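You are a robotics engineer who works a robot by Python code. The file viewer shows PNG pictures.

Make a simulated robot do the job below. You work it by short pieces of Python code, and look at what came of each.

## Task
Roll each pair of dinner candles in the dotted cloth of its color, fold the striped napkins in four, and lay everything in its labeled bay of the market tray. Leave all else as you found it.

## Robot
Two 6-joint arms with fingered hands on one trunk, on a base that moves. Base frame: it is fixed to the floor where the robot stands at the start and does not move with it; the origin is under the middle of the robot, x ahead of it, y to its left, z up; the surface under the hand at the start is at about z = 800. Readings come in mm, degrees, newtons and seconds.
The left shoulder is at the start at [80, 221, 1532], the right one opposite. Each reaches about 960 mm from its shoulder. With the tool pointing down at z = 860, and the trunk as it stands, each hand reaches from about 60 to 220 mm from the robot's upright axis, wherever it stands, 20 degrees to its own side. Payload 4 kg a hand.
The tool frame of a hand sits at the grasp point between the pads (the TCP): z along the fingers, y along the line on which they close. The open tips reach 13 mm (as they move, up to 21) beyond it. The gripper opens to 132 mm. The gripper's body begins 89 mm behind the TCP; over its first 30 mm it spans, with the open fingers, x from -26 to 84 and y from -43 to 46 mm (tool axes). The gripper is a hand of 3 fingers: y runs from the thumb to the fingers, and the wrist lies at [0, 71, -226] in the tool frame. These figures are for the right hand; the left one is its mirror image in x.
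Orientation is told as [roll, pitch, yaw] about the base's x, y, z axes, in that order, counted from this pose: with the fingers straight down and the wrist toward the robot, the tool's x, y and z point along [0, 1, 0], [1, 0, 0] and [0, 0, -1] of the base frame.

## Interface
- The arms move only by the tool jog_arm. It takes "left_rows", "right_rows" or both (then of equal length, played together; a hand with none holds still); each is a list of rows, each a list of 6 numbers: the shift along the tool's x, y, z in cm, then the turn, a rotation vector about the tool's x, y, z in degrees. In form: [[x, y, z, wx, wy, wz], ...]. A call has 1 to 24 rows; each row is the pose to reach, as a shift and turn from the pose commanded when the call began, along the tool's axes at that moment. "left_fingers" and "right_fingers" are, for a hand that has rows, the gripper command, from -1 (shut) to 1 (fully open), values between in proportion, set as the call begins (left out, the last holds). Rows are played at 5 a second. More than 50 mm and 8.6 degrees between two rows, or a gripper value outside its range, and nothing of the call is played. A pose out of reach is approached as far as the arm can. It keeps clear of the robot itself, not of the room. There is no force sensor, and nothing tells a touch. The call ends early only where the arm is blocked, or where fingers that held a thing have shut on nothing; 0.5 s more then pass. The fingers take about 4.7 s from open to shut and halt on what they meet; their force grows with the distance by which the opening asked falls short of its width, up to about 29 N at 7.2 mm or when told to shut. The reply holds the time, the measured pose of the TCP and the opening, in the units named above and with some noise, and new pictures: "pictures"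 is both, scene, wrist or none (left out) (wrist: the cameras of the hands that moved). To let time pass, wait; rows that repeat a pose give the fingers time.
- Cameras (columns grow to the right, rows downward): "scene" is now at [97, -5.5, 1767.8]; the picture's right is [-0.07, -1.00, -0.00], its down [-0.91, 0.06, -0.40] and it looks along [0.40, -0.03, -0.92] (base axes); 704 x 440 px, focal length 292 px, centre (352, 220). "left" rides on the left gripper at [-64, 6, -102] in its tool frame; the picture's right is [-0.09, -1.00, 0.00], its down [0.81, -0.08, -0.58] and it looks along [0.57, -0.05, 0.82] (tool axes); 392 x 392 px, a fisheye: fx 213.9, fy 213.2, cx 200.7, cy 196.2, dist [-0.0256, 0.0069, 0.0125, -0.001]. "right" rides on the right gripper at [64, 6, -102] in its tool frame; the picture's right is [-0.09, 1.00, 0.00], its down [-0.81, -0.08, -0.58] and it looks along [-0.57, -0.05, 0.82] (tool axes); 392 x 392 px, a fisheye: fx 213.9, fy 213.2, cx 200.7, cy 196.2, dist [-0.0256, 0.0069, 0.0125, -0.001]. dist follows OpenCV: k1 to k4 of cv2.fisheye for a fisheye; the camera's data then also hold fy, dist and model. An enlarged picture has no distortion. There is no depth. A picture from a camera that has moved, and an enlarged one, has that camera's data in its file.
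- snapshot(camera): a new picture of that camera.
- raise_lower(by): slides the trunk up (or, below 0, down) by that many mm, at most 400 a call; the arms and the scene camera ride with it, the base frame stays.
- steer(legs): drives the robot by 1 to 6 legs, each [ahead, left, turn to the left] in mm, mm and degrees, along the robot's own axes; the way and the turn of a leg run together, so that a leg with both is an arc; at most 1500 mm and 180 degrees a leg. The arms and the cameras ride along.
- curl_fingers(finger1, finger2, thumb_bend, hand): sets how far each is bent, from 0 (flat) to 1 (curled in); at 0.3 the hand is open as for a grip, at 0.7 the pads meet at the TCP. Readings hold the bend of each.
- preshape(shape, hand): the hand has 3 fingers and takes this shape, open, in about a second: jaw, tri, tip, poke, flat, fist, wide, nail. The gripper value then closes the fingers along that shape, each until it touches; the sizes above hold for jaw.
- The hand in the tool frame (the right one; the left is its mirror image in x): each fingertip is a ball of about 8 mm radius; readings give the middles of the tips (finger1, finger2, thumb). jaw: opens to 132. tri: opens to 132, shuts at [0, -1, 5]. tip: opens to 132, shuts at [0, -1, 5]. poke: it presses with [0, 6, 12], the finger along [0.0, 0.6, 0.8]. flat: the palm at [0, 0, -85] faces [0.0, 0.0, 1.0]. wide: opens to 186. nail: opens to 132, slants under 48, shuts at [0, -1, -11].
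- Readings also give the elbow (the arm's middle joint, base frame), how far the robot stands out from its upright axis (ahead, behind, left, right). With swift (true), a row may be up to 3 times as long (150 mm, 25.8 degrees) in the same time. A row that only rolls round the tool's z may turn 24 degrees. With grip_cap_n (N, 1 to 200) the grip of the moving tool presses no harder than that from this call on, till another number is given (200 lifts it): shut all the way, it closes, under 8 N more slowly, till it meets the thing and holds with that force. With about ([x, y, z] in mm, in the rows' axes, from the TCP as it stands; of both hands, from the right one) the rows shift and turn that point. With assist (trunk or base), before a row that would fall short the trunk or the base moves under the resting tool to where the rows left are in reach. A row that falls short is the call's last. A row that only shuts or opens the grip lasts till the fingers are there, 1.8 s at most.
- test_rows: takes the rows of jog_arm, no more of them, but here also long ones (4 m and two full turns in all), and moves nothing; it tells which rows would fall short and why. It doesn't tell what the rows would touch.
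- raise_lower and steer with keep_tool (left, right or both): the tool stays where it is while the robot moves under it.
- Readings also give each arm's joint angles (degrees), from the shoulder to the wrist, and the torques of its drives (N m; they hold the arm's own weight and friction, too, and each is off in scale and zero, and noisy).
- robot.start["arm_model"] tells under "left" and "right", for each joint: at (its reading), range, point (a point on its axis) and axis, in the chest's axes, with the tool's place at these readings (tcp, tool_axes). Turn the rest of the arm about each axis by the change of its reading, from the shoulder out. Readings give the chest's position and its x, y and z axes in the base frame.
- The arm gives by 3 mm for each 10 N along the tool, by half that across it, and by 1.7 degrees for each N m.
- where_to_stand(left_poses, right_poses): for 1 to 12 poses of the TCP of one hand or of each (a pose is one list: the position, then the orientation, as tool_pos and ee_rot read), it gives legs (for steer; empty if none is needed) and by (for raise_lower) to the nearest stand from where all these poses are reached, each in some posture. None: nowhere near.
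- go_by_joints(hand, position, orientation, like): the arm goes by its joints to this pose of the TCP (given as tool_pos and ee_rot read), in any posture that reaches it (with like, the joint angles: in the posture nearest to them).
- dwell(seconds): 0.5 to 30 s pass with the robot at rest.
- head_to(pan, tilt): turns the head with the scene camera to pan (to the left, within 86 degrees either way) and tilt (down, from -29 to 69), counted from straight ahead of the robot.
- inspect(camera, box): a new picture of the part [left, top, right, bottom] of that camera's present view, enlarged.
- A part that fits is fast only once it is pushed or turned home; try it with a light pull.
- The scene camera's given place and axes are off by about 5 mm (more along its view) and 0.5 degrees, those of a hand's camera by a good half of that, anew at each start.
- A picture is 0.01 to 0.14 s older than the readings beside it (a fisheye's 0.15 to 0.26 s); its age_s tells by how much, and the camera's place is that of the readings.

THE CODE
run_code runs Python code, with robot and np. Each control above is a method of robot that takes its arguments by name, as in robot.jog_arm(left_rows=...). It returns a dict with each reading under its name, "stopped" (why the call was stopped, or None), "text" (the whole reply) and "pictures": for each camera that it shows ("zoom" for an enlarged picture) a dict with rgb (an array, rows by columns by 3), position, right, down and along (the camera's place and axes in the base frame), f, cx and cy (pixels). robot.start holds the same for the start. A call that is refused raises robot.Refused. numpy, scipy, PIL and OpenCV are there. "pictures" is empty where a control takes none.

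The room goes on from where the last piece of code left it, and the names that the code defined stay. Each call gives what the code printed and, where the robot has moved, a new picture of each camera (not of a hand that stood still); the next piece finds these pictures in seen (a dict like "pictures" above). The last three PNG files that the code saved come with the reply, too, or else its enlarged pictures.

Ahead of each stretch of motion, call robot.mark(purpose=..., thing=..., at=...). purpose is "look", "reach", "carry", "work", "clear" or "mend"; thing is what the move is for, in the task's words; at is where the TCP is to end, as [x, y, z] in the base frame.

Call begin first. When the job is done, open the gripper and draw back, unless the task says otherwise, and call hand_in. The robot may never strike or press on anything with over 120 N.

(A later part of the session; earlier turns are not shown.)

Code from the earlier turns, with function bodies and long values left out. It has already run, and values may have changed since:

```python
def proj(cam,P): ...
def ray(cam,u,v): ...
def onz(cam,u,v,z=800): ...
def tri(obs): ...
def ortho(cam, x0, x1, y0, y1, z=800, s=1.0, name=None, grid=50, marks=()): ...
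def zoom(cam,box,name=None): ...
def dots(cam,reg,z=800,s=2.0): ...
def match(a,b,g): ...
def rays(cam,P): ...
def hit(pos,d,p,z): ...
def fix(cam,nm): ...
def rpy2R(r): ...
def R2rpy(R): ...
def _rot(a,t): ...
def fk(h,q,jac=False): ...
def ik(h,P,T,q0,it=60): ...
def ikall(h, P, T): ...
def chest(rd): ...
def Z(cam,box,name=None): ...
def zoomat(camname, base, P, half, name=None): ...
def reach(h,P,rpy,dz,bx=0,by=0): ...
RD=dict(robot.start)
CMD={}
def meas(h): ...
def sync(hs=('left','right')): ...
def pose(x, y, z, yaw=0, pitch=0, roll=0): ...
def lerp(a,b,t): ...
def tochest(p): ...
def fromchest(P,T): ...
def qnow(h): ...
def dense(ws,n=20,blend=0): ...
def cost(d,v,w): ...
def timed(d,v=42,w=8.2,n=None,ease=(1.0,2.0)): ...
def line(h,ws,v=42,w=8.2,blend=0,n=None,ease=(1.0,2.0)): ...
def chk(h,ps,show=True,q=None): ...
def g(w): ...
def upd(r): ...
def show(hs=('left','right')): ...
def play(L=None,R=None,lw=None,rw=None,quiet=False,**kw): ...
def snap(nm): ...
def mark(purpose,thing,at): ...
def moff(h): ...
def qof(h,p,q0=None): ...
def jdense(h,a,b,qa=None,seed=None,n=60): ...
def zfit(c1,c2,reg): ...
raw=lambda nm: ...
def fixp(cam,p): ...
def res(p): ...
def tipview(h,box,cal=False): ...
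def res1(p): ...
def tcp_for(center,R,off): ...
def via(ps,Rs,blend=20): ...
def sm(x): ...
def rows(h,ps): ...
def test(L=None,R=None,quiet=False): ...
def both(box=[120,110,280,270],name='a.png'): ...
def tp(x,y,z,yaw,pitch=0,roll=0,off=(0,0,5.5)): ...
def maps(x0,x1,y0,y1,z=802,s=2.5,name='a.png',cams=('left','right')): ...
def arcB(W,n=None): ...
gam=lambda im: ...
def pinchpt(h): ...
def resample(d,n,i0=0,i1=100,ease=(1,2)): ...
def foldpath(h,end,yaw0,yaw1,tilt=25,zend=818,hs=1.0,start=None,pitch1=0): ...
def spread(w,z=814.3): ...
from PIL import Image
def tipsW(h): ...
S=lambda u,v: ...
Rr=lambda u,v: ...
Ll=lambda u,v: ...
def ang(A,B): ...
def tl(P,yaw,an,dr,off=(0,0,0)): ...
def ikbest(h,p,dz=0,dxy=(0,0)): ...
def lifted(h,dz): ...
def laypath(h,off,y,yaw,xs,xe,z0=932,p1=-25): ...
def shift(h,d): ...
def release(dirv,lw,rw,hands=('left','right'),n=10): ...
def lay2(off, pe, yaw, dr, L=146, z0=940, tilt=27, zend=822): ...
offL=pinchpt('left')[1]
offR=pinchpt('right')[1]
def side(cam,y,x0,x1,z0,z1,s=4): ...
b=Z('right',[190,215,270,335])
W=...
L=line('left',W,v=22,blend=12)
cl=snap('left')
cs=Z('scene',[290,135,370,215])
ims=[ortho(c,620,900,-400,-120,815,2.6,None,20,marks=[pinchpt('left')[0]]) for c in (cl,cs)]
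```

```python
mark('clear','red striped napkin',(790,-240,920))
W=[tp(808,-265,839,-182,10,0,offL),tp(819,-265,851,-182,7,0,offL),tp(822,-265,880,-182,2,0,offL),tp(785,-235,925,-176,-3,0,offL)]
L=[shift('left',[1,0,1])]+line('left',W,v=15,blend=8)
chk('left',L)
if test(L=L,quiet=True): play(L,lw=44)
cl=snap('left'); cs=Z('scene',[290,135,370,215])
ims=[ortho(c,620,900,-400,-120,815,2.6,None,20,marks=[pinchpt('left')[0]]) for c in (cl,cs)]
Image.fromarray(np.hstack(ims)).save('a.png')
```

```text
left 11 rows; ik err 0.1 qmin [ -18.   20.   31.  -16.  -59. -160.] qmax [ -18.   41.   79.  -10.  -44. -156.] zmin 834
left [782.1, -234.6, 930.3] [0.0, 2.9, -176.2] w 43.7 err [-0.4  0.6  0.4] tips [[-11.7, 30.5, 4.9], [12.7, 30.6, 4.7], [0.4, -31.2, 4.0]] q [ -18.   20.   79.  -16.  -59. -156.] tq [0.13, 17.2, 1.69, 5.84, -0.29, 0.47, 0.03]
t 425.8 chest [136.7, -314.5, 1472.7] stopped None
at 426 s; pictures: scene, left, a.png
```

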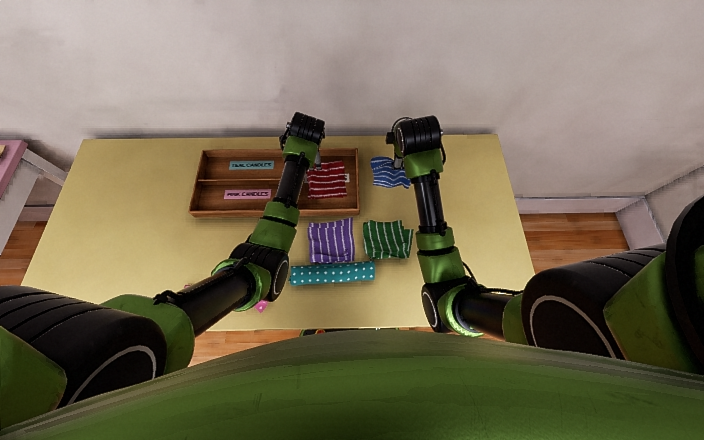

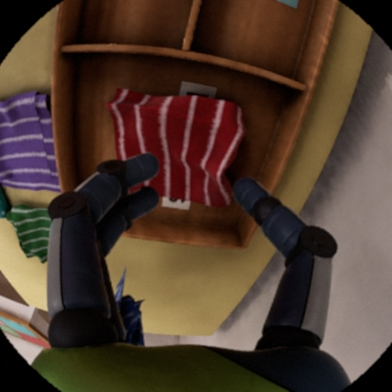

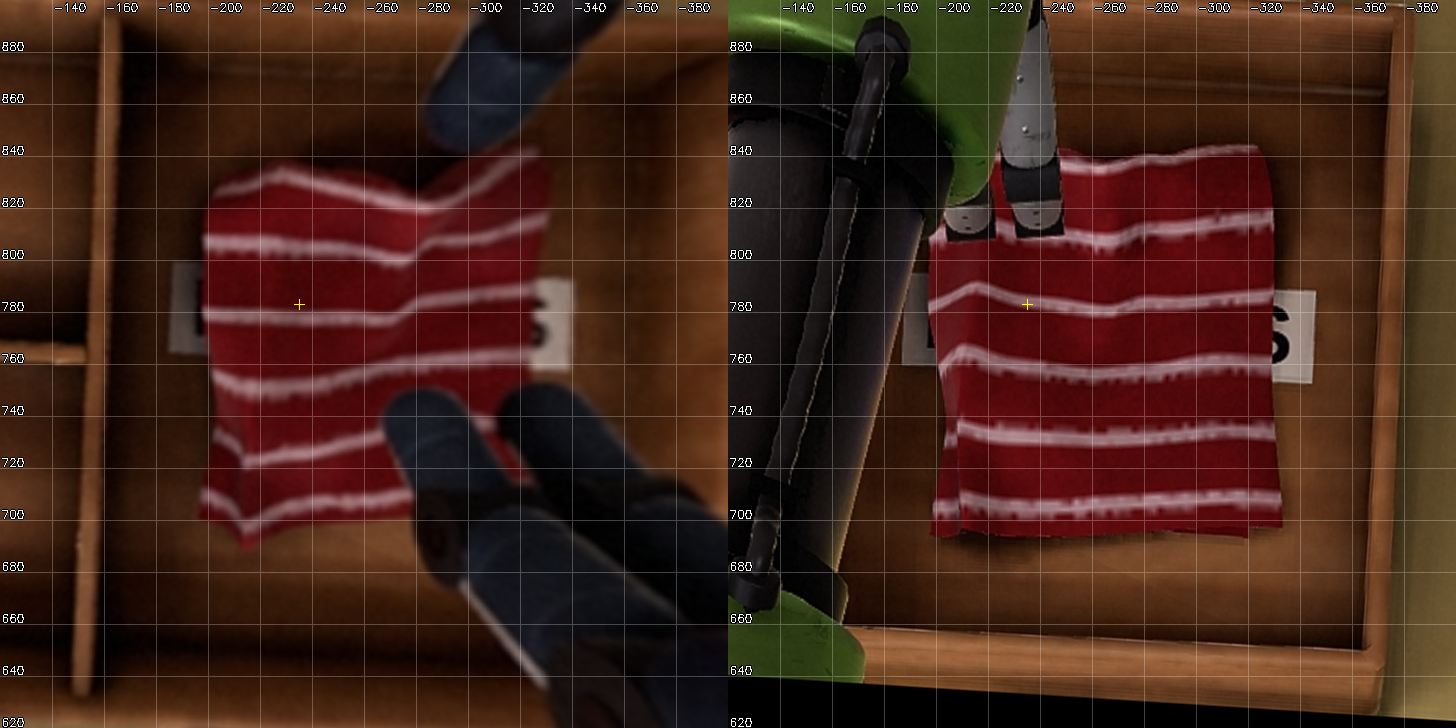

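```python
mark('carry','blue striped napkin into the NAPKINS bay',(842,-266,1005))
L=line('left',[pose(690,-110,945,-140,-2),pose(560,-10,935,-95)],v=40,w=8,blend=40)
R=[CMD['right']]+line('right',[tp(842,-266,1003,178,-5,0,offR)],v=30,n=len(L)-1)
chk('left',L); chk('right',R)
print('min TCP distance',min(np.linalg.norm(a[0]-b[0]) for a,b in zip(L,R)).round())
if test(L,R,quiet=True): play(L,R,lw=42)
cl=snap('right'); cs=Z('scene',[290,115,390,215])
ims=[ortho(c,620,960,-420,-120,z,2.3,None,20,marks=[pinchpt('right')[0]]) for c,z in ((cl,960),(cs,960))]
Image.fromarray(np.hstack(ims)).save('a.png')
```

```text
left 12 rows; ik err 0.1 qmin [ -17.   -5.   82.  -40.  -99. -153.] qmax [   1.   19.  113.  -18.  -62. -107.] zmin 932
right 12 rows; ik err 1.6 qmin [ -26.    5.   65.  -22.  -74. -172.] qmax [  -7.   37.  114.   -6.  -63. -148.] zmin 1008
min TCP distance 281.0
left [560.1, -9.8, 934.2] [-0.1, -0.1, -94.9] w 42.1 err [ 0.1  0.2 -0.8] tips [[-11.3, 29.0, 5.0], [12.3, 29.3, 4.9], [0.1, -29.6, 4.3]] q [   1.   -5.  112.  -40.  -99. -106.] tq [-0.34, 7.07, 1.13, 6.9, -0.52, 0.15, 0.0]
right [839.3, -265.6, 1007.8] [0.0, 4.8, 178.1] w 0.0 err [0.1 0.3 0. ] tips [[12.1, 3.4, 4.9], [-12.1, 4.5, 5.5], [0.0, -7.0, 4.4]] q [ -26.   36.   66.  -22.  -63. -148.] tq [1.0, 21.17, -0.28, 5.81, -0.35, 0.52, 0.01]
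t 429.5 chest [136.6, -313.0, 1472.7] stopped None
at 430 s; pictures: scene, right, left, a.png
```

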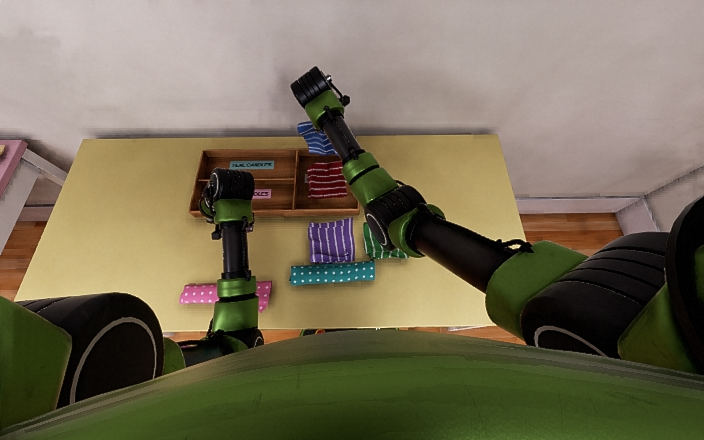

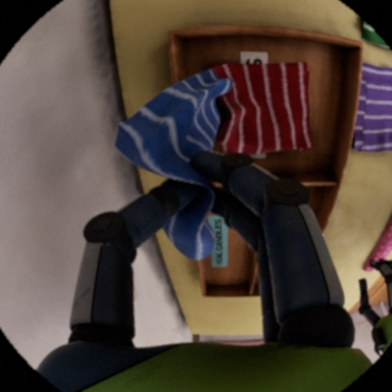

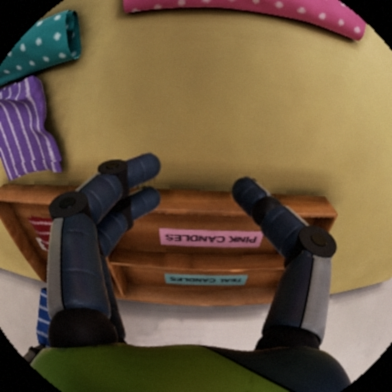

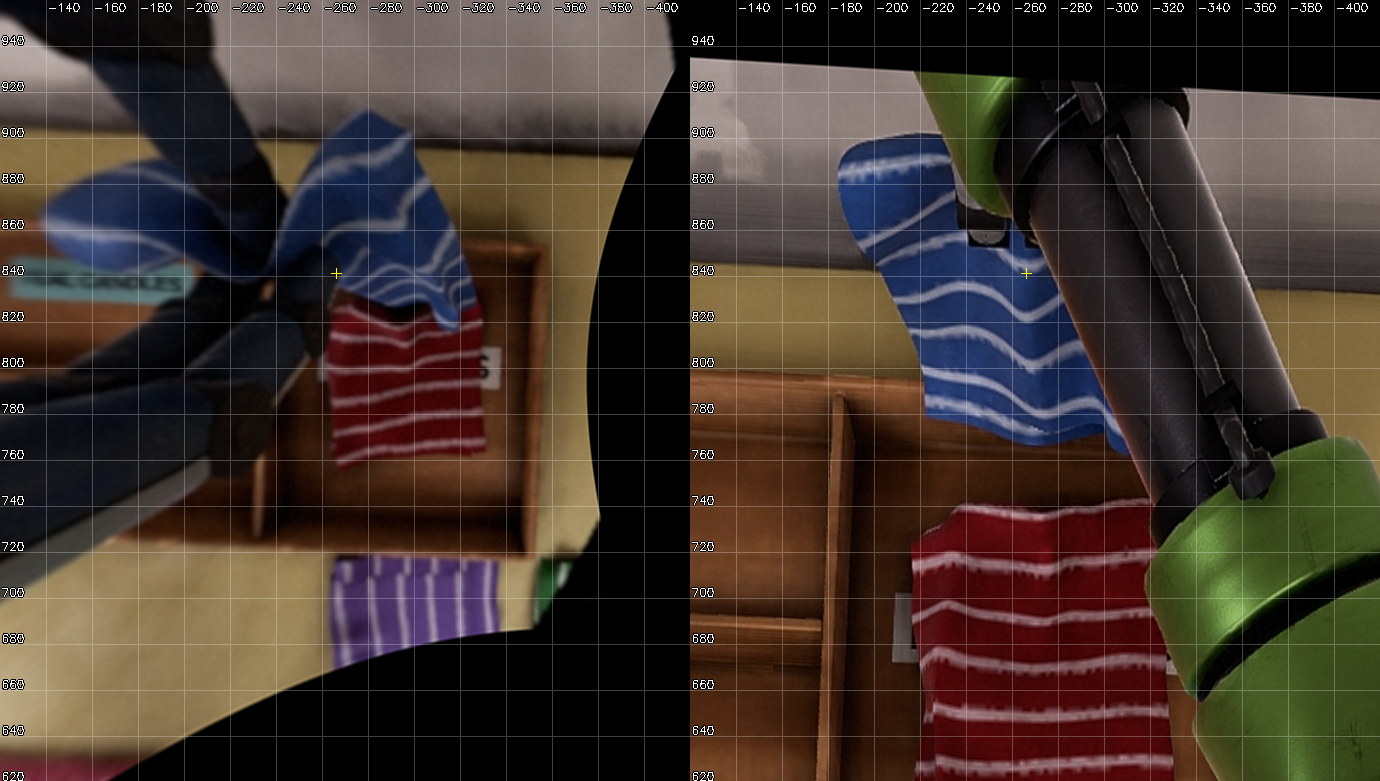

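```python
mark('carry','blue striped napkin into the NAPKINS bay',(695,-270,848))
W=[tp(838,-275,965,178,-5,0,offR),tp(793,-274,922,178,-8,0,offR),tp(722,-271,860,178,-12,0,offR),tp(694,-270,843,178,-13,0,offR)]
R=line('right',W,v=22,blend=12)
chk('right',R)
if test(R=R,quiet=True): play(R=R)
cl=snap('right'); cs=Z('scene',[290,135,370,215]); c3=snap('left')
ims=[ortho(c,620,900,-400,-120,828,2.6,None,20,marks=[pinchpt('right')[0]]) for c in (cl,cs)]
Image.fromarray(np.hstack(ims)).save('a.png')
```

```text
right 12 rows; ik err 0.1 qmin [ -36.   10.   64.  -41.  -61. -148.] qmax [ -26.   36.   77.  -22.  -49. -124.] zmin 847
right [690.8, -270.6, 847.5] [-0.6, 13.0, 177.8] w 0.0 err [ 0.2 -0.7  0.2] tips [[12.1, 3.4, 4.9], [-12.1, 4.5, 5.5], [0.2, -7.0, 2.4]] q [ -36.   10.   77.  -42.  -49. -124.] tq [0.62, 13.33, -0.33, 5.79, -0.75, 0.5, 0.14]
t 432.3 chest [135.5, -313.2, 1472.7] stopped None
at 432 s; pictures: scene, right, a.png
```

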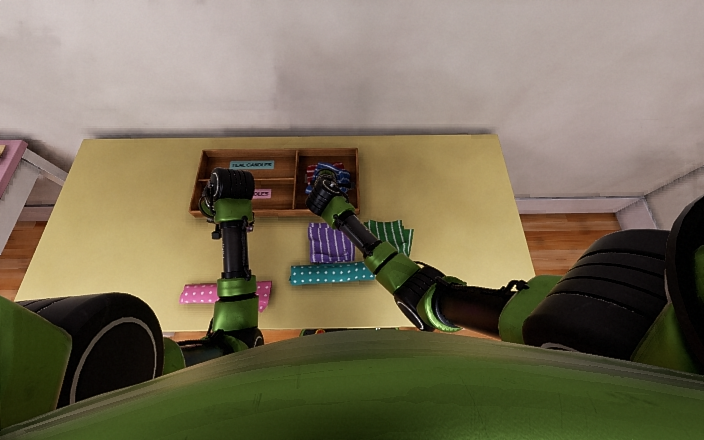

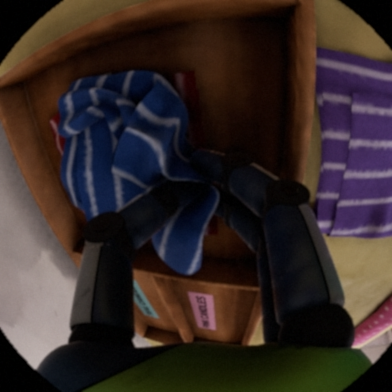

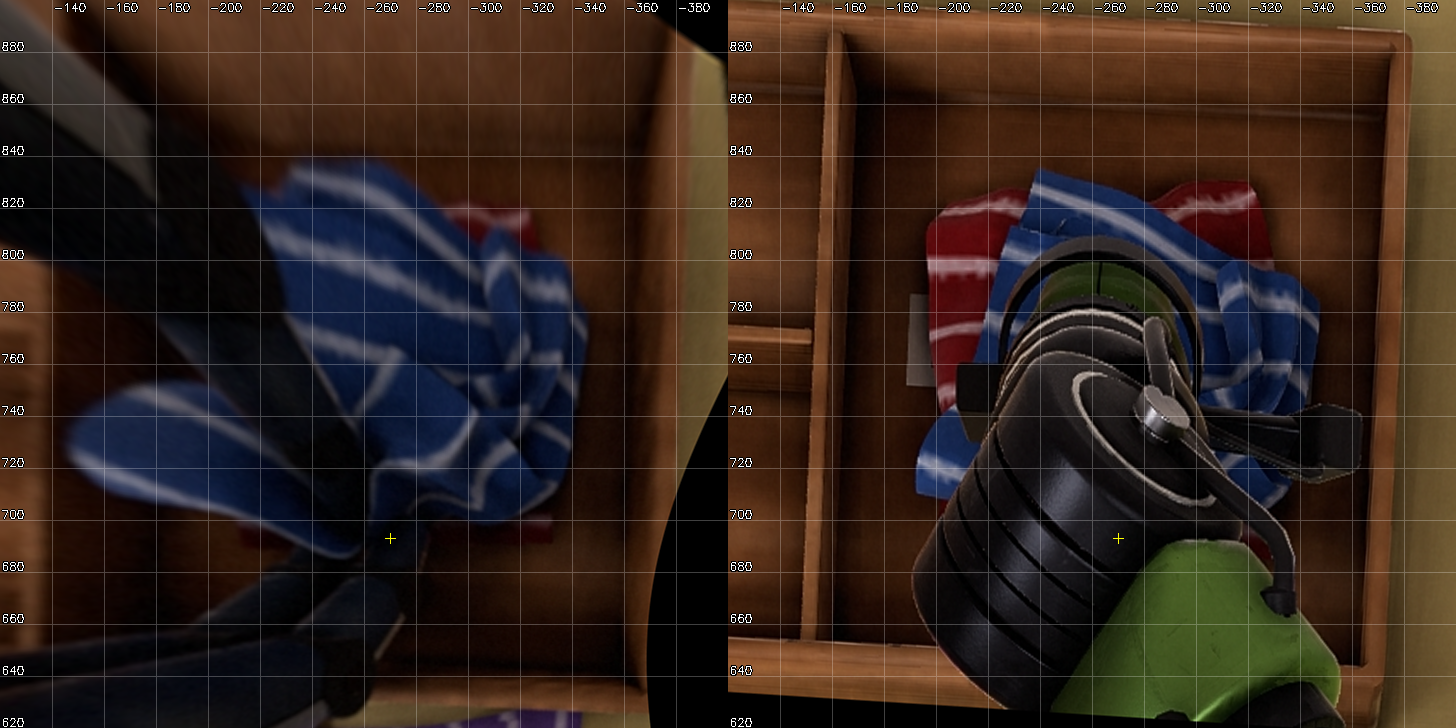

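```python
a=Z('right',[40,50,270,280]); Image.fromarray(a['rgb']).resize((1000,1000),Image.LANCZOS).save('a.png')
b=Z('scene',[300,150,365,205]); Image.fromarray(b['rgb']).save('b.png')
c=Z('left',[0,170,110,280]); Image.fromarray(c['rgb']).resize((800,800),Image.LANCZOS).save('c.png')
```

```text
at 432 s; pictures: a.png, b.png, c.png
```

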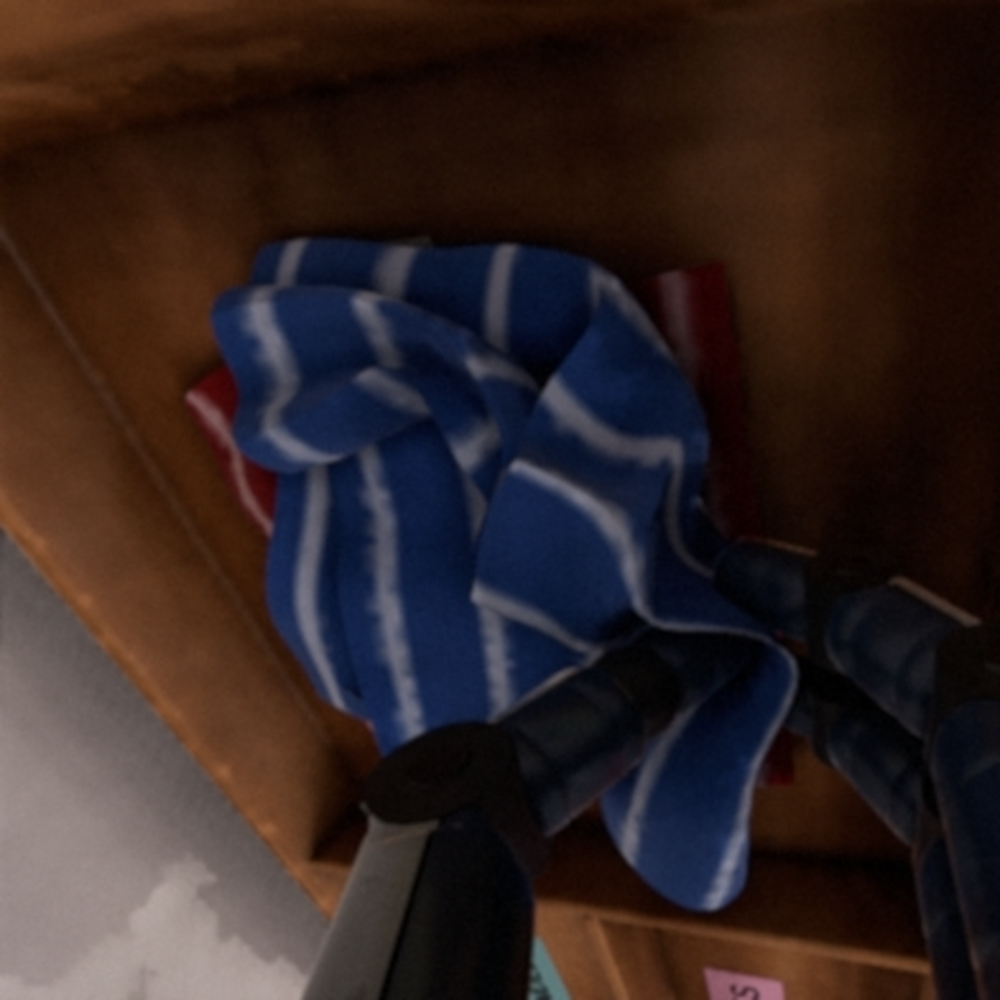

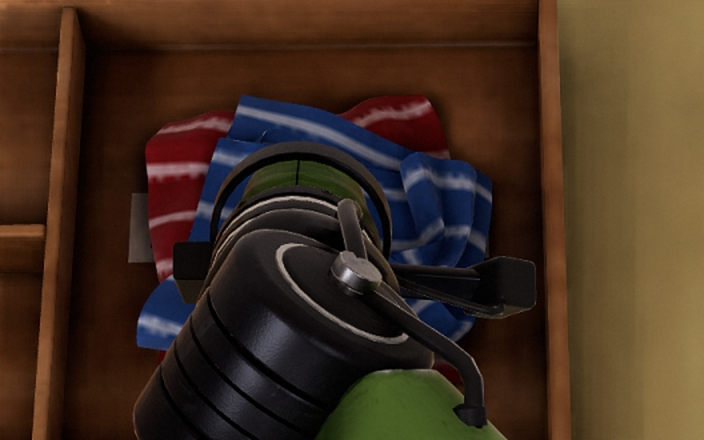

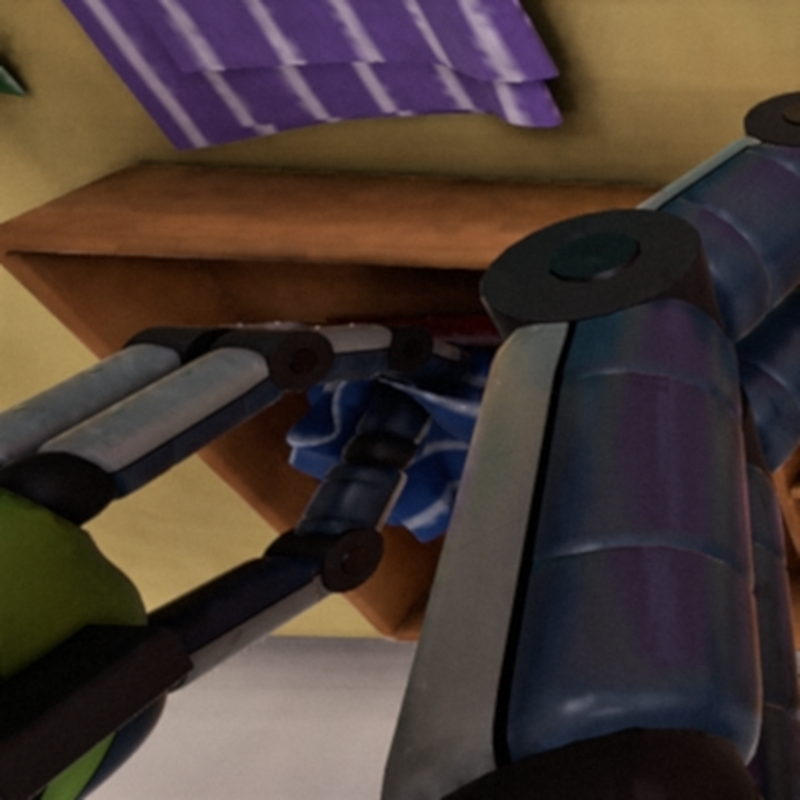

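```python
mark('clear','blue striped napkin',(680,-278,890))
W=[tp(691,-272,851,176,-11,0,offR),tp(683,-276,863,174,-7,0,offR),tp(682,-280,890,174,-3,0,offR)]
R=[shift('right',[-0.5,0,1])]+line('right',W,v=9,blend=6)
chk('right',R)
play(R=R,rw=42)
cl=snap('right'); cs=Z('scene',[290,135,370,215])
ims=[ortho(c,620,900,-400,-120,828,2.6,None,20,marks=[pinchpt('right')[0]]) for c in (cl,cs)]
Image.fromarray(np.hstack(ims)).save('a.png')
a=Z('right',[40,50,270,280]); Image.fromarray(a['rgb']).resize((1000,1000),Image.LANCZOS).save('b.png')
```

```text
right 9 rows; ik err 0.2 qmin [ -36.   10.   77.  -41.  -65. -135.] qmax [ -34.   12.   85.  -29.  -49. -124.] zmin 848
right [679.4, -279.8, 894.5] [-0.3, 3.1, 174.0] w 42.9 err [-0.  -0.  -0.4] tips [[11.9, 29.1, 4.9], [-11.5, 28.8, 4.5], [-0.6, -30.4, 3.3]] q [ -34.   12.   85.  -29.  -64. -134.] tq [0.34, 13.91, -0.2, 5.67, -0.61, 0.29, 0.08]
t 434.6 chest [135.8, -313.1, 1472.7] stopped None
at 435 s; pictures: scene, right, a.png, b.png
```

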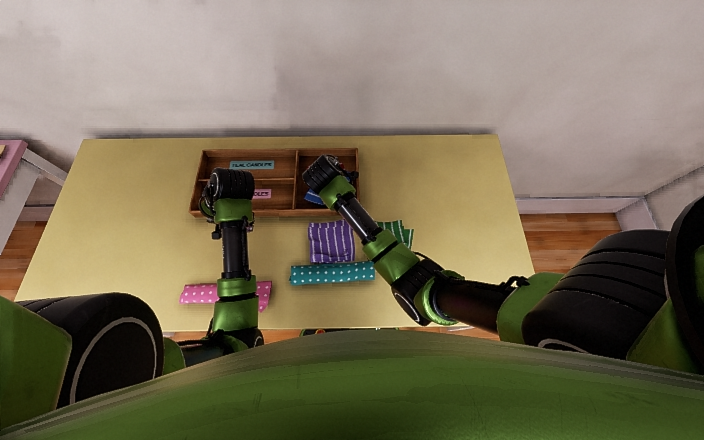

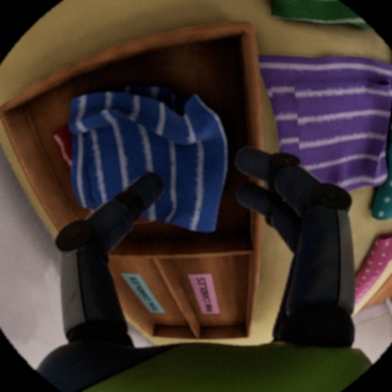

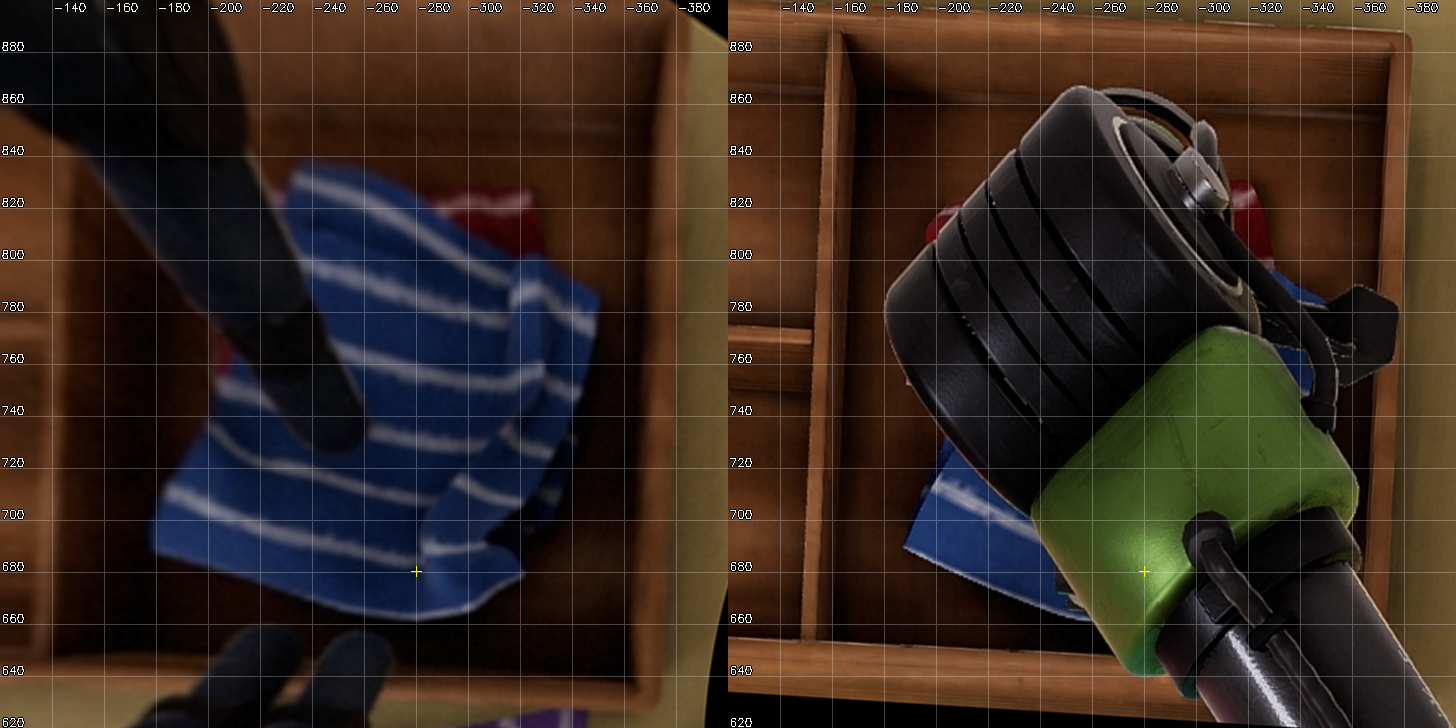

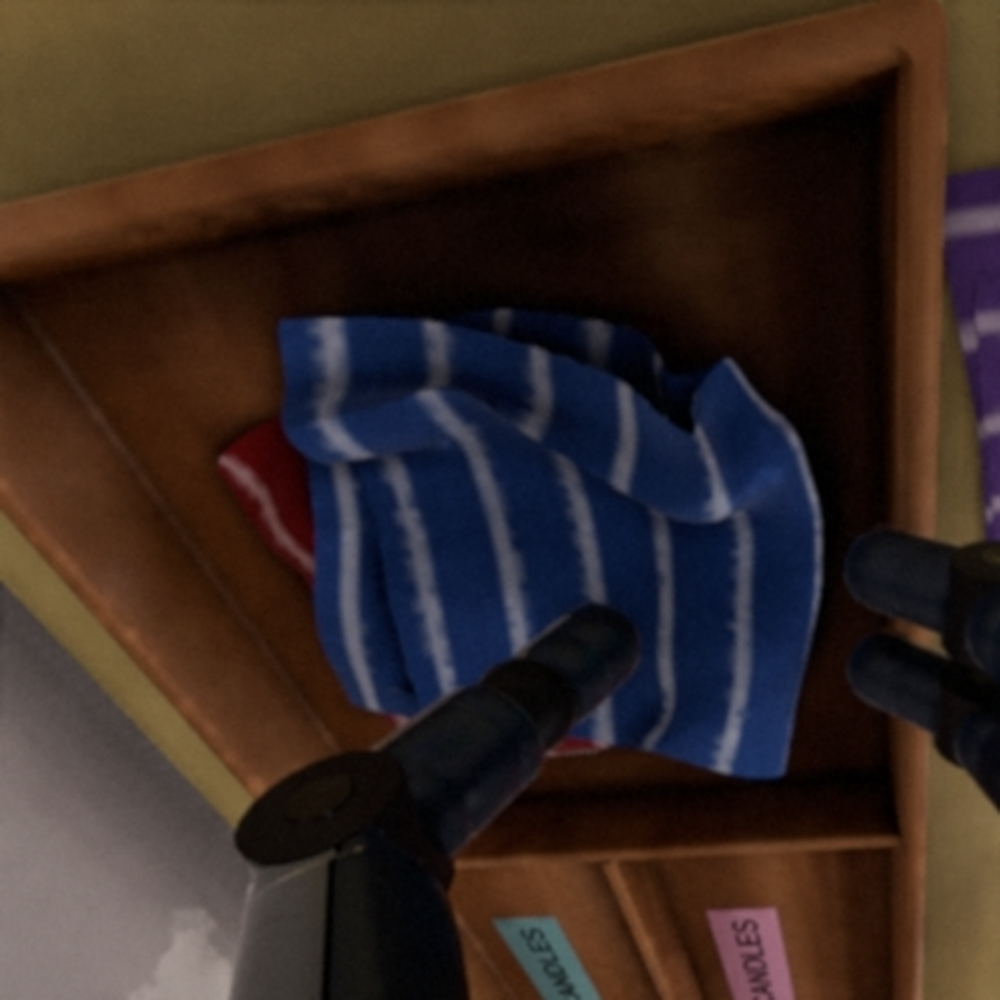

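```python
cr=snap('right'); cl=snap('left'); cs=Z('scene',[295,210,425,292])
ims=[ortho(c,420,660,-400,-160,810,2.1,None,20) for c in (cr,cl,cs)]
Image.fromarray(np.hstack(ims)).save('a.png')
```

```text
at 435 s; pictures: a.png
```

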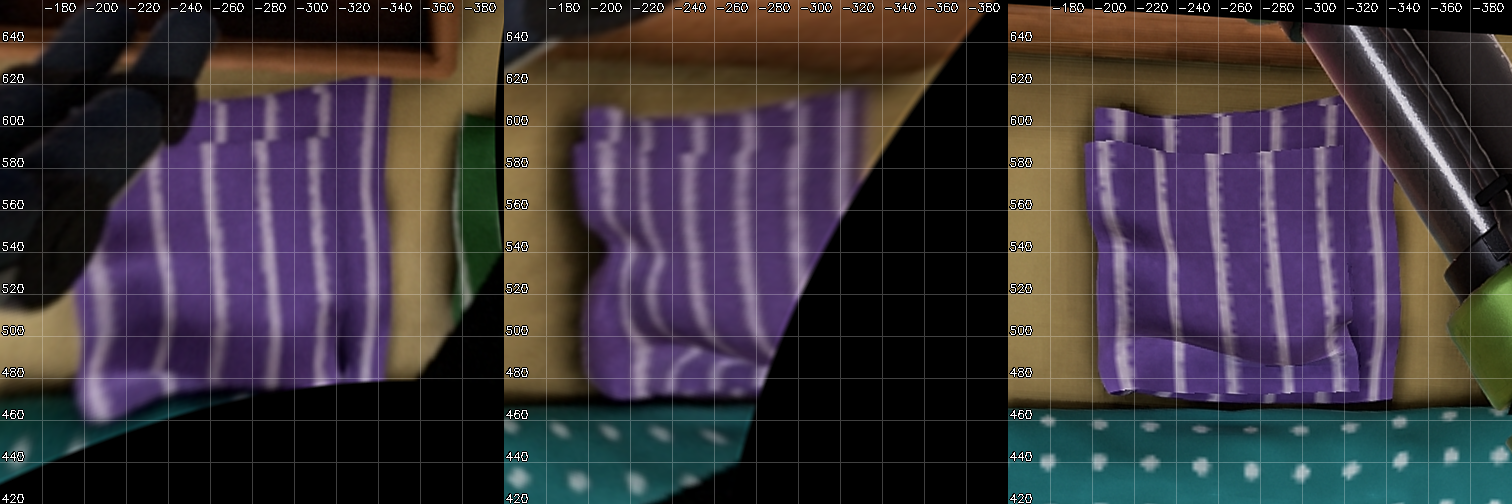

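```python
mark('reach','purple striped napkin',(538,-215,815))
R=line('right',[pose(640,-400,935,150),pose(545,-560,925,98)],v=40,w=8,blend=40)
FP=np.array([538,-249,814.5])
gp=lambda dz,yf=34,dy=0: tp(FP[0],FP[1]+dy,FP[2]+dz,-88,0,-7,(0,yf,5))
L=[CMD['left']]*4+line('left',[gp(60,dy=25),gp(22)],v=32,blend=30)
L+=[gp(11),gp(4),gp(0)]
chk('left',L); chk('right',R)
wr=lambda p:p[0]+p[1]@np.array([0,71,-226])
n=max(len(L),len(R)); Rp=R+[R[-1]]*(n-len(R))
print('wrist distance',min(np.linalg.norm(wr(a)-wr(b)) for a,b in zip(L,Rp)).round())
if test(L,R,quiet=True): play(L,R,lw=52,rw=52)
print(tipsW('left'))
a=Z('left',[90,80,310,300]); Image.fromarray(a['rgb']).resize((900,900),Image.LANCZOS).save('b.png')
```

```text
left 16 rows; ik err 0.2 qmin [ -28.   -6.   90.  -40. -110. -107.] qmax [  1.  -2. 112. -29. -99. -65.] zmin 815
right 12 rows; ik err 0.1 qmin [ -32.   -9.   88.  -41. -102. -133.] qmax [  -7.   11.  114.  -29.  -67. -101.] zmin 901
wrist distance 211.0
left [536.4, -215.4, 818.3] [-0.3, -6.4, -88.0] w 51.4 err [-0.4 -0.7  3. ] tips [[-11.6, 34.3, 5.3], [12.4, 34.1, 5.2], [0.2, -34.0, 3.2]] q [ -28.   -2.   90.  -30. -104.  -64.] tq [-0.65, 6.41, 1.6, 3.88, 0.26, 0.68, 0.08]
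right [544.8, -560.3, 924.8] [0.0, 0.3, 98.1] w 52.0 err [-0.2 -0.3 -0.2] tips [[11.1, 32.7, 4.0], [-11.7, 33.5, 5.3], [-0.1, -35.0, 4.2]] q [  -7.   -9.  114.  -41. -102. -100.] tq [0.53, 7.59, -0.29, 5.08, -0.75, -0.04, 0.11]
t 438.7 chest [133.8, -314.7, 1472.8] stopped None
[[ 526.  -250.5  816.9]
 [ 550.  -249.4  816.9]
 [ 535.4 -182.   811.3]]
at 439 s; pictures: scene, right, left, b.png
```

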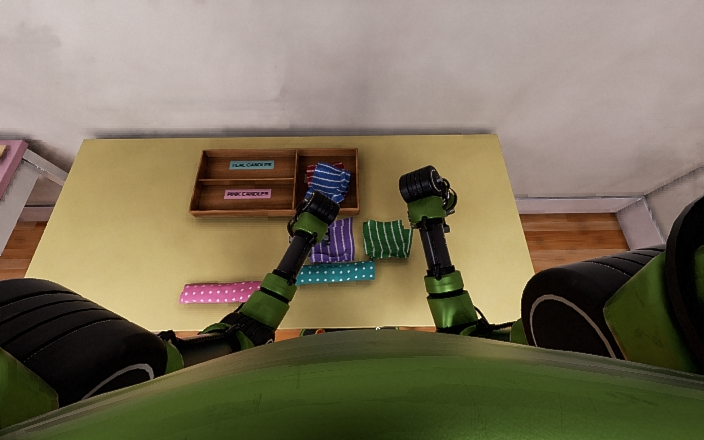

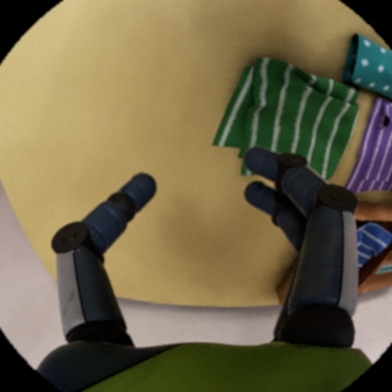

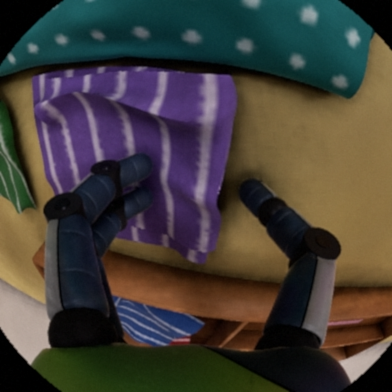

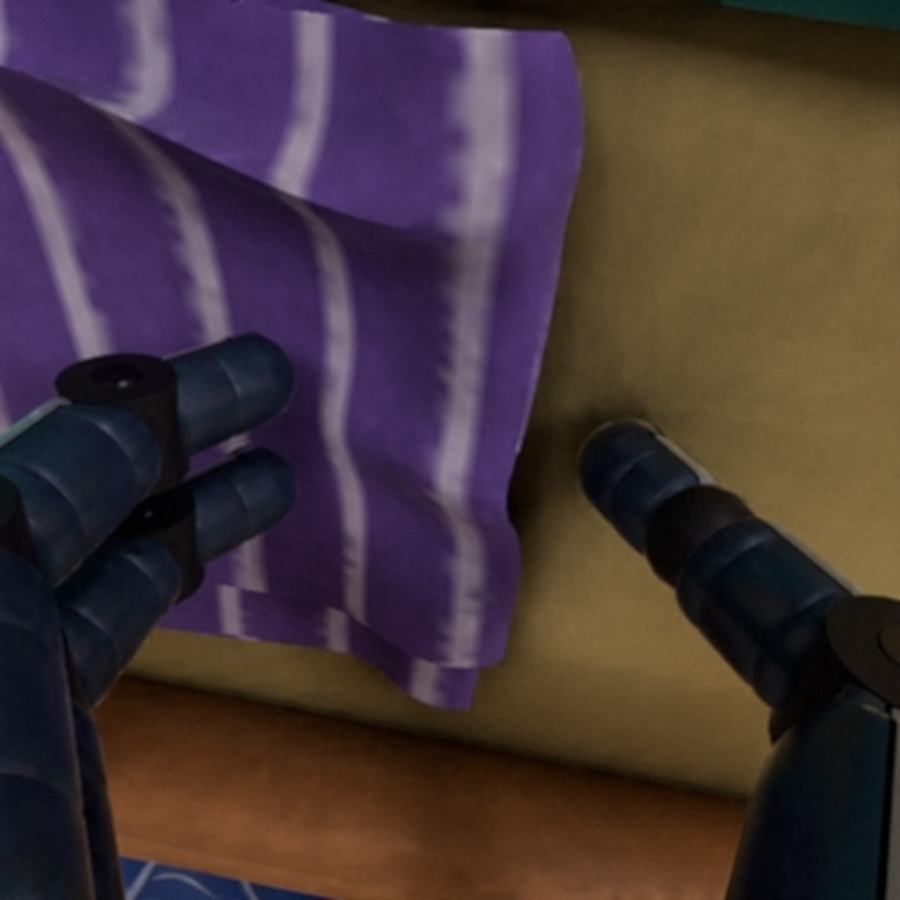

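```python
mark('reach','purple striped napkin',(538,-239,817))
L=[gp(-0.3,yf=y) for y in np.linspace(32,10,9)]
play(L,lw=0,grip_cap_n=15)
print(tipsW('left'),RD['left_bend'])
a=Z('left',[90,80,310,300]); Image.fromarray(a['rgb']).resize((900,900),Image.LANCZOS).save('b.png')
```

```text
left [537.6, -239.3, 818.1] [-0.3, -7.1, -88.1] w 0.0 err [-0.1 -0.8  0.2] tips [[-12.6, 4.2, 6.0], [12.3, 3.8, 7.4], [0.2, -13.4, 5.1]] q [ -31.    0.   88.  -28. -106.  -62.] tq [0.45, 7.82, 1.21, 5.64, -0.23, -0.26, -0.04]
t 441.2 chest [135.0, -314.6, 1472.8] stopped None
[[ 525.1 -244.6  812.7]
 [ 550.  -243.6  811.2]
 [ 537.4 -226.6  811.4]] [0.71, 0.71, 0.69]
at 441 s; pictures: scene, left, b.png
```

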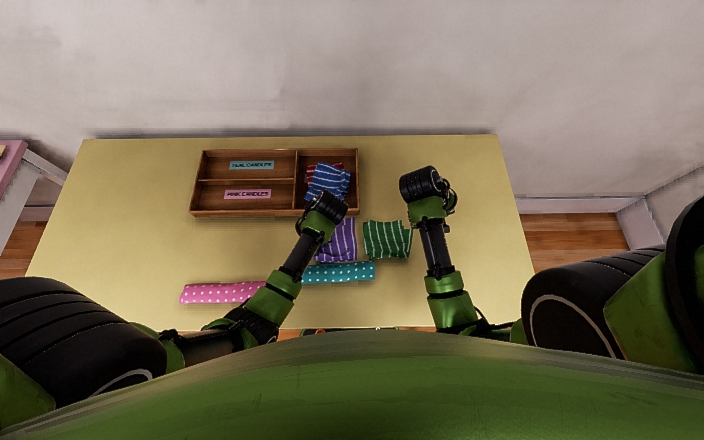

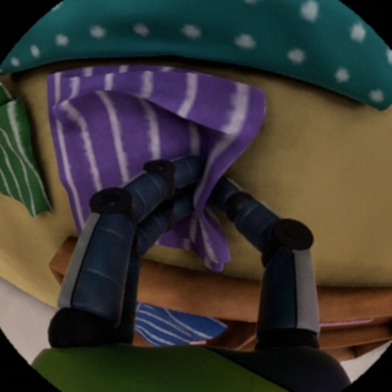

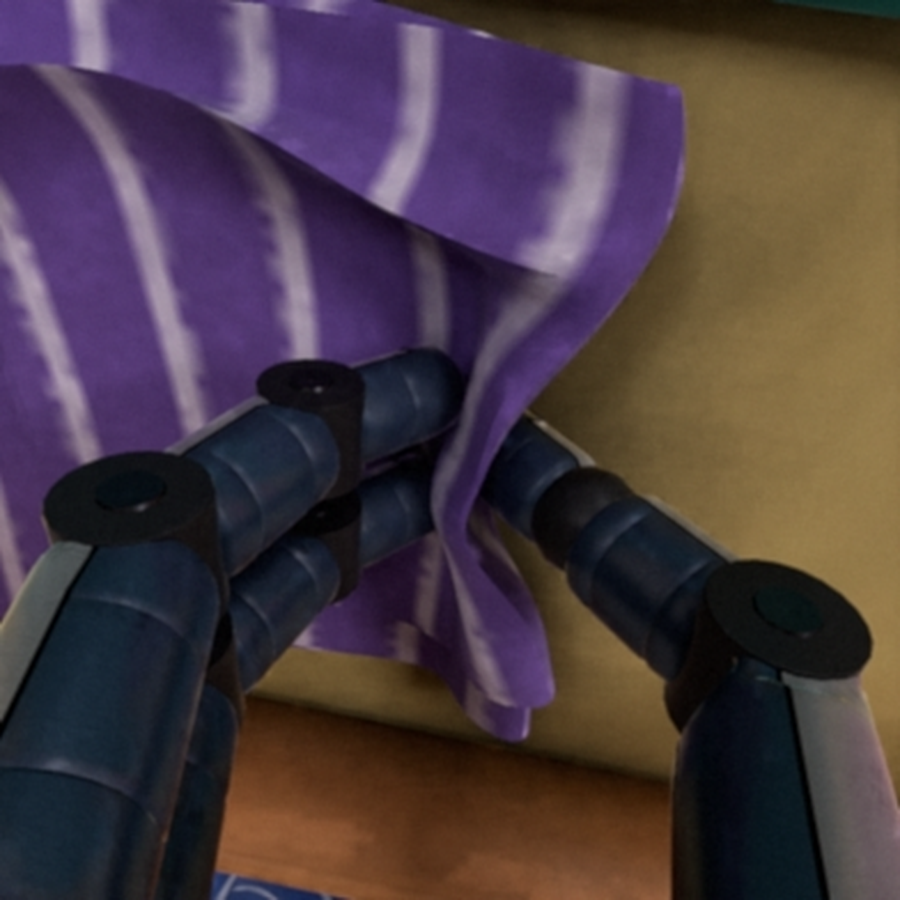

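```python
P_,offL=pinchpt('left'); print(P_,offL)
mark('carry','purple striped napkin into the NAPKINS bay',(660,-262,1012))
W=[tp(541,-245,845,-88,0,-5,offL),tp(550,-270,910,-92,0,-2,offL),tp(570,-278,975,-115,-1,0,offL),tp(620,-270,1010,-155,-3,0,offL),tp(660,-262,1010,-182,-4,0,offL)]
L=line('left',W,v=26,w=7,blend=20)
chk('left',L)
if test(L=L,quiet=True): play(L)
cl=snap('left'); cs=Z('scene',[280,125,380,225])
ims=[ortho(c,560,900,-420,-120,z,2.3,None,20,marks=[pinchpt('left')[0]]) for c,z in ((cl,960),(cs,960))]
Image.fromarray(np.hstack(ims)).save('a.png')
```

```text
[ 537.49 -234.42  812.41] [ 0.  -4.7  5. ]
left 19 rows; ik err 37.4 qmin [ -39.    1.   90.  -44. -115. -160.] qmax [-26.   7. 114. -16. -78. -62.] zmin 830
left hand would fall short: row 4, 5, 6, 7 (row 4: joint 5 at its end (1 is at the shoulder); short by 26.0 mm and 2.0 degrees; another posture of the arm reaches the last pose; with assist the robot looks for a place from which the rows are in reach)
left fingertips at the last pose, as now bent (base frame): [[653.0, -249.0, 1009.0], [652.0, -273.0, 1009.0], [666.0, -262.0, 1011.0]]
at 442 s; pictures: scene, a.png
```

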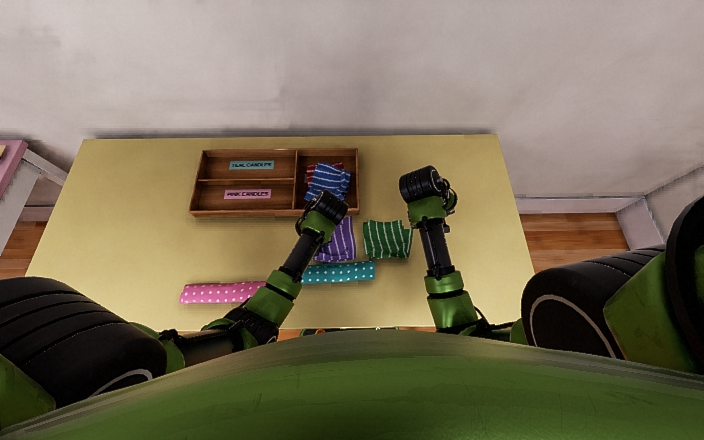

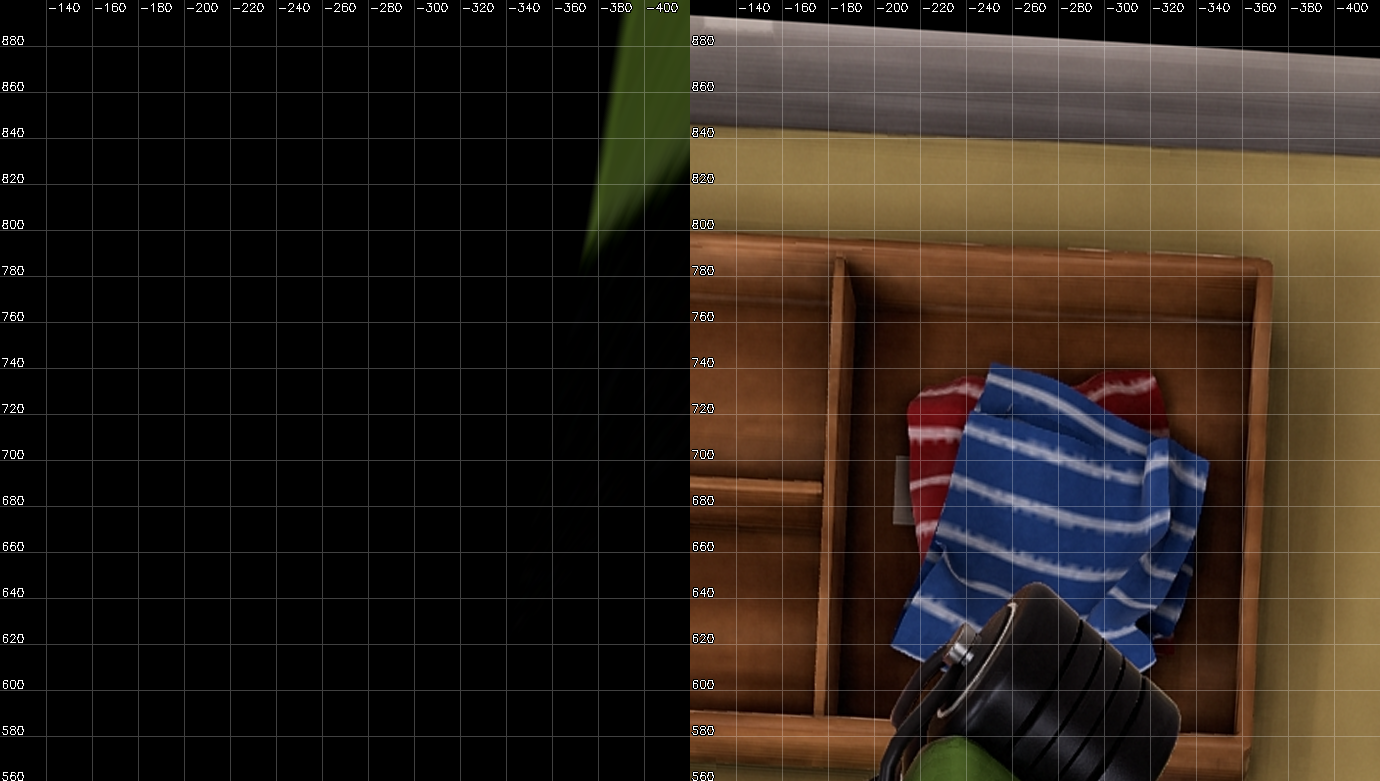

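```python
W=[tp(541,-245,845,-89,-2,-8,offL),tp(550,-268,910,-96,-6,-9,offL),tp(570,-276,975,-118,-6,-6,offL),tp(620,-270,1010,-155,-4,-2,offL),tp(660,-262,1010,-182,-4,0,offL)]
L=line('left',W,v=26,w=7,blend=20)
chk('left',L)
if test(L=L,quiet=True):
    play(L)
    cl=snap('left'); cs=Z('scene',[280,125,380,225])
    ims=[ortho(c,560,900,-420,-120,z,2.3,None,20,marks=[pinchpt('left')[0]]) for c,z in ((cl,960),(cs,960))]
    Image.fromarray(np.hstack(ims)).save('a.png')
```

```text
left 18 rows; ik err 0.3 qmin [ -37.   -1.   91.  -41. -112. -160.] qmax [-26.   6. 115. -16. -78. -62.] zmin 830
left [655.1, -261.5, 1015.0] [0.0, 4.0, 178.3] w 0.0 err [0.1 0.3 0.3] tips [[-11.7, 1.6, 5.9], [11.9, 2.4, 6.1], [0.4, -9.8, 4.3]] q [ -26.    6.  113.  -16.  -78. -159.] tq [0.65, 11.02, 1.55, 6.58, -0.21, 0.55, -0.01]
t 446.4 chest [135.5, -314.6, 1472.7] stopped None
at 447 s; pictures: scene, left, a.png
```

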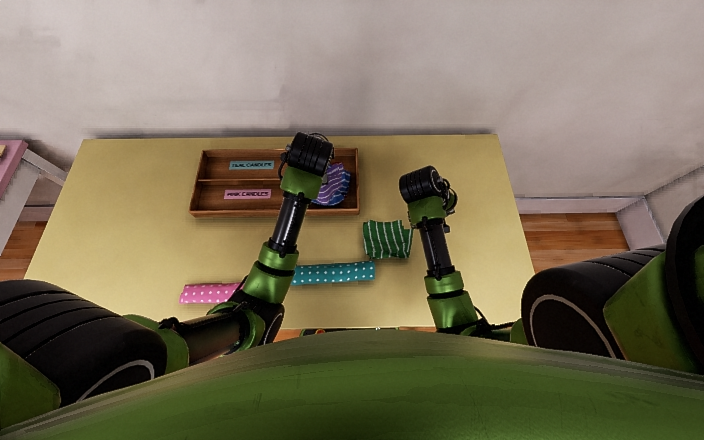

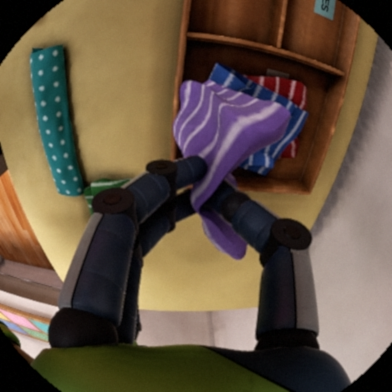

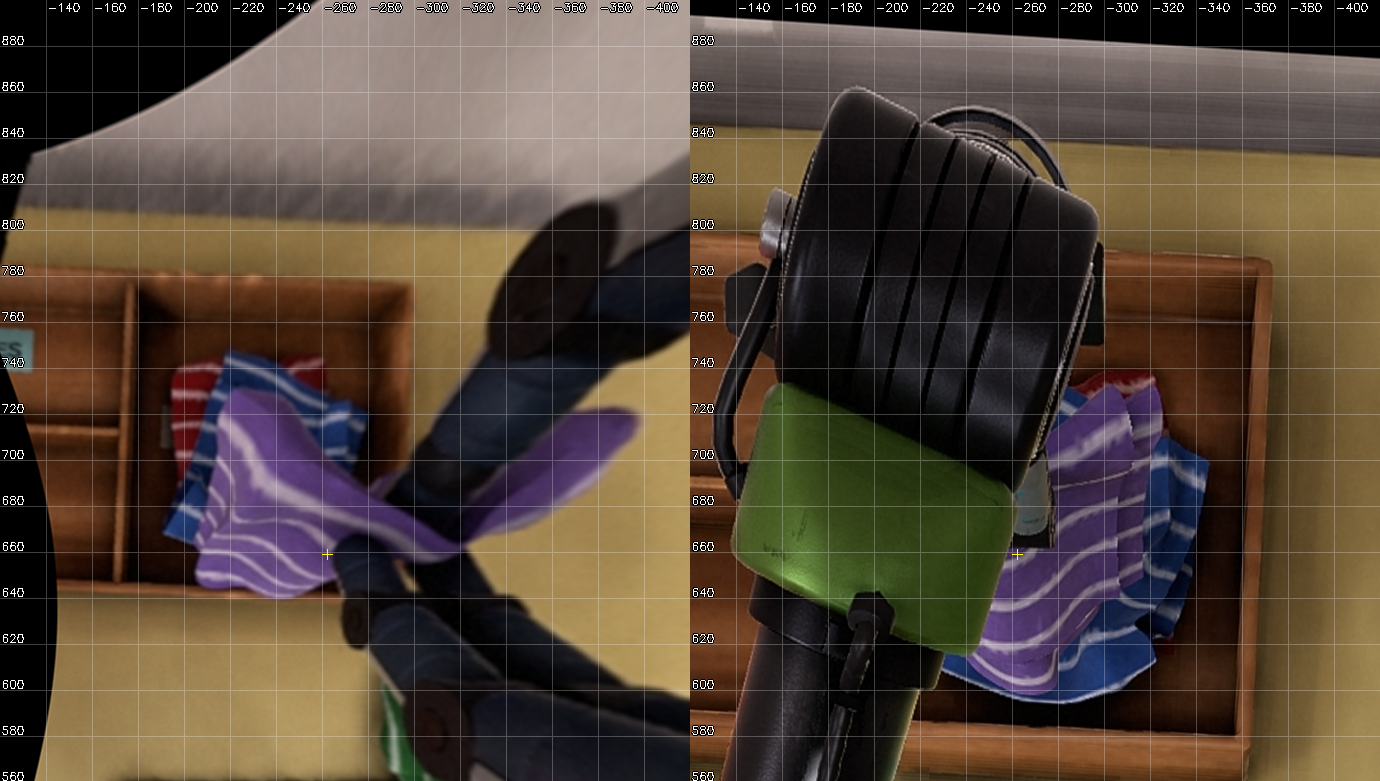

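```python
mark('carry','purple striped napkin into the NAPKINS bay',(810,-264,861))
W=[tp(673,-260,972,-182,-2,0,offL),tp(716,-261,934,-182,4,0,offL),tp(784,-263,872,-182,9,0,offL),tp(808,-264,855,-182,10,0,offL)]
L=line('left',W,v=22,blend=12)
chk('left',L)
if test(L=L,quiet=True):
    play(L)
    cl=snap('left'); cs=Z('scene',[290,135,370,215])
    ims=[ortho(c,620,900,-400,-120,842,2.6,None,20,marks=[pinchpt('left')[0]]) for c in (cl,cs)]
    Image.fromarray(np.hstack(ims)).save('a.png')
```

```text
left 12 rows; ik err 0.3 qmin [ -25.    6.   41.  -16.  -77. -162.] qmax [ -18.   38.  111.   -9.  -50. -159.] zmin 861
left [803.8, -263.5, 860.9] [0.3, -9.9, 178.0] w 0.0 err [-0.4  0.3  0.2] tips [[-11.7, 1.6, 5.9], [11.9, 2.4, 6.1], [0.4, -9.8, 4.3]] q [ -18.   37.   42.   -9.  -50. -161.] tq [0.74, 21.65, 1.79, 6.36, -0.24, 0.68, -0.09]
t 449.4 chest [136.4, -314.7, 1472.8] stopped None
at 450 s; pictures: scene, left, a.png
```

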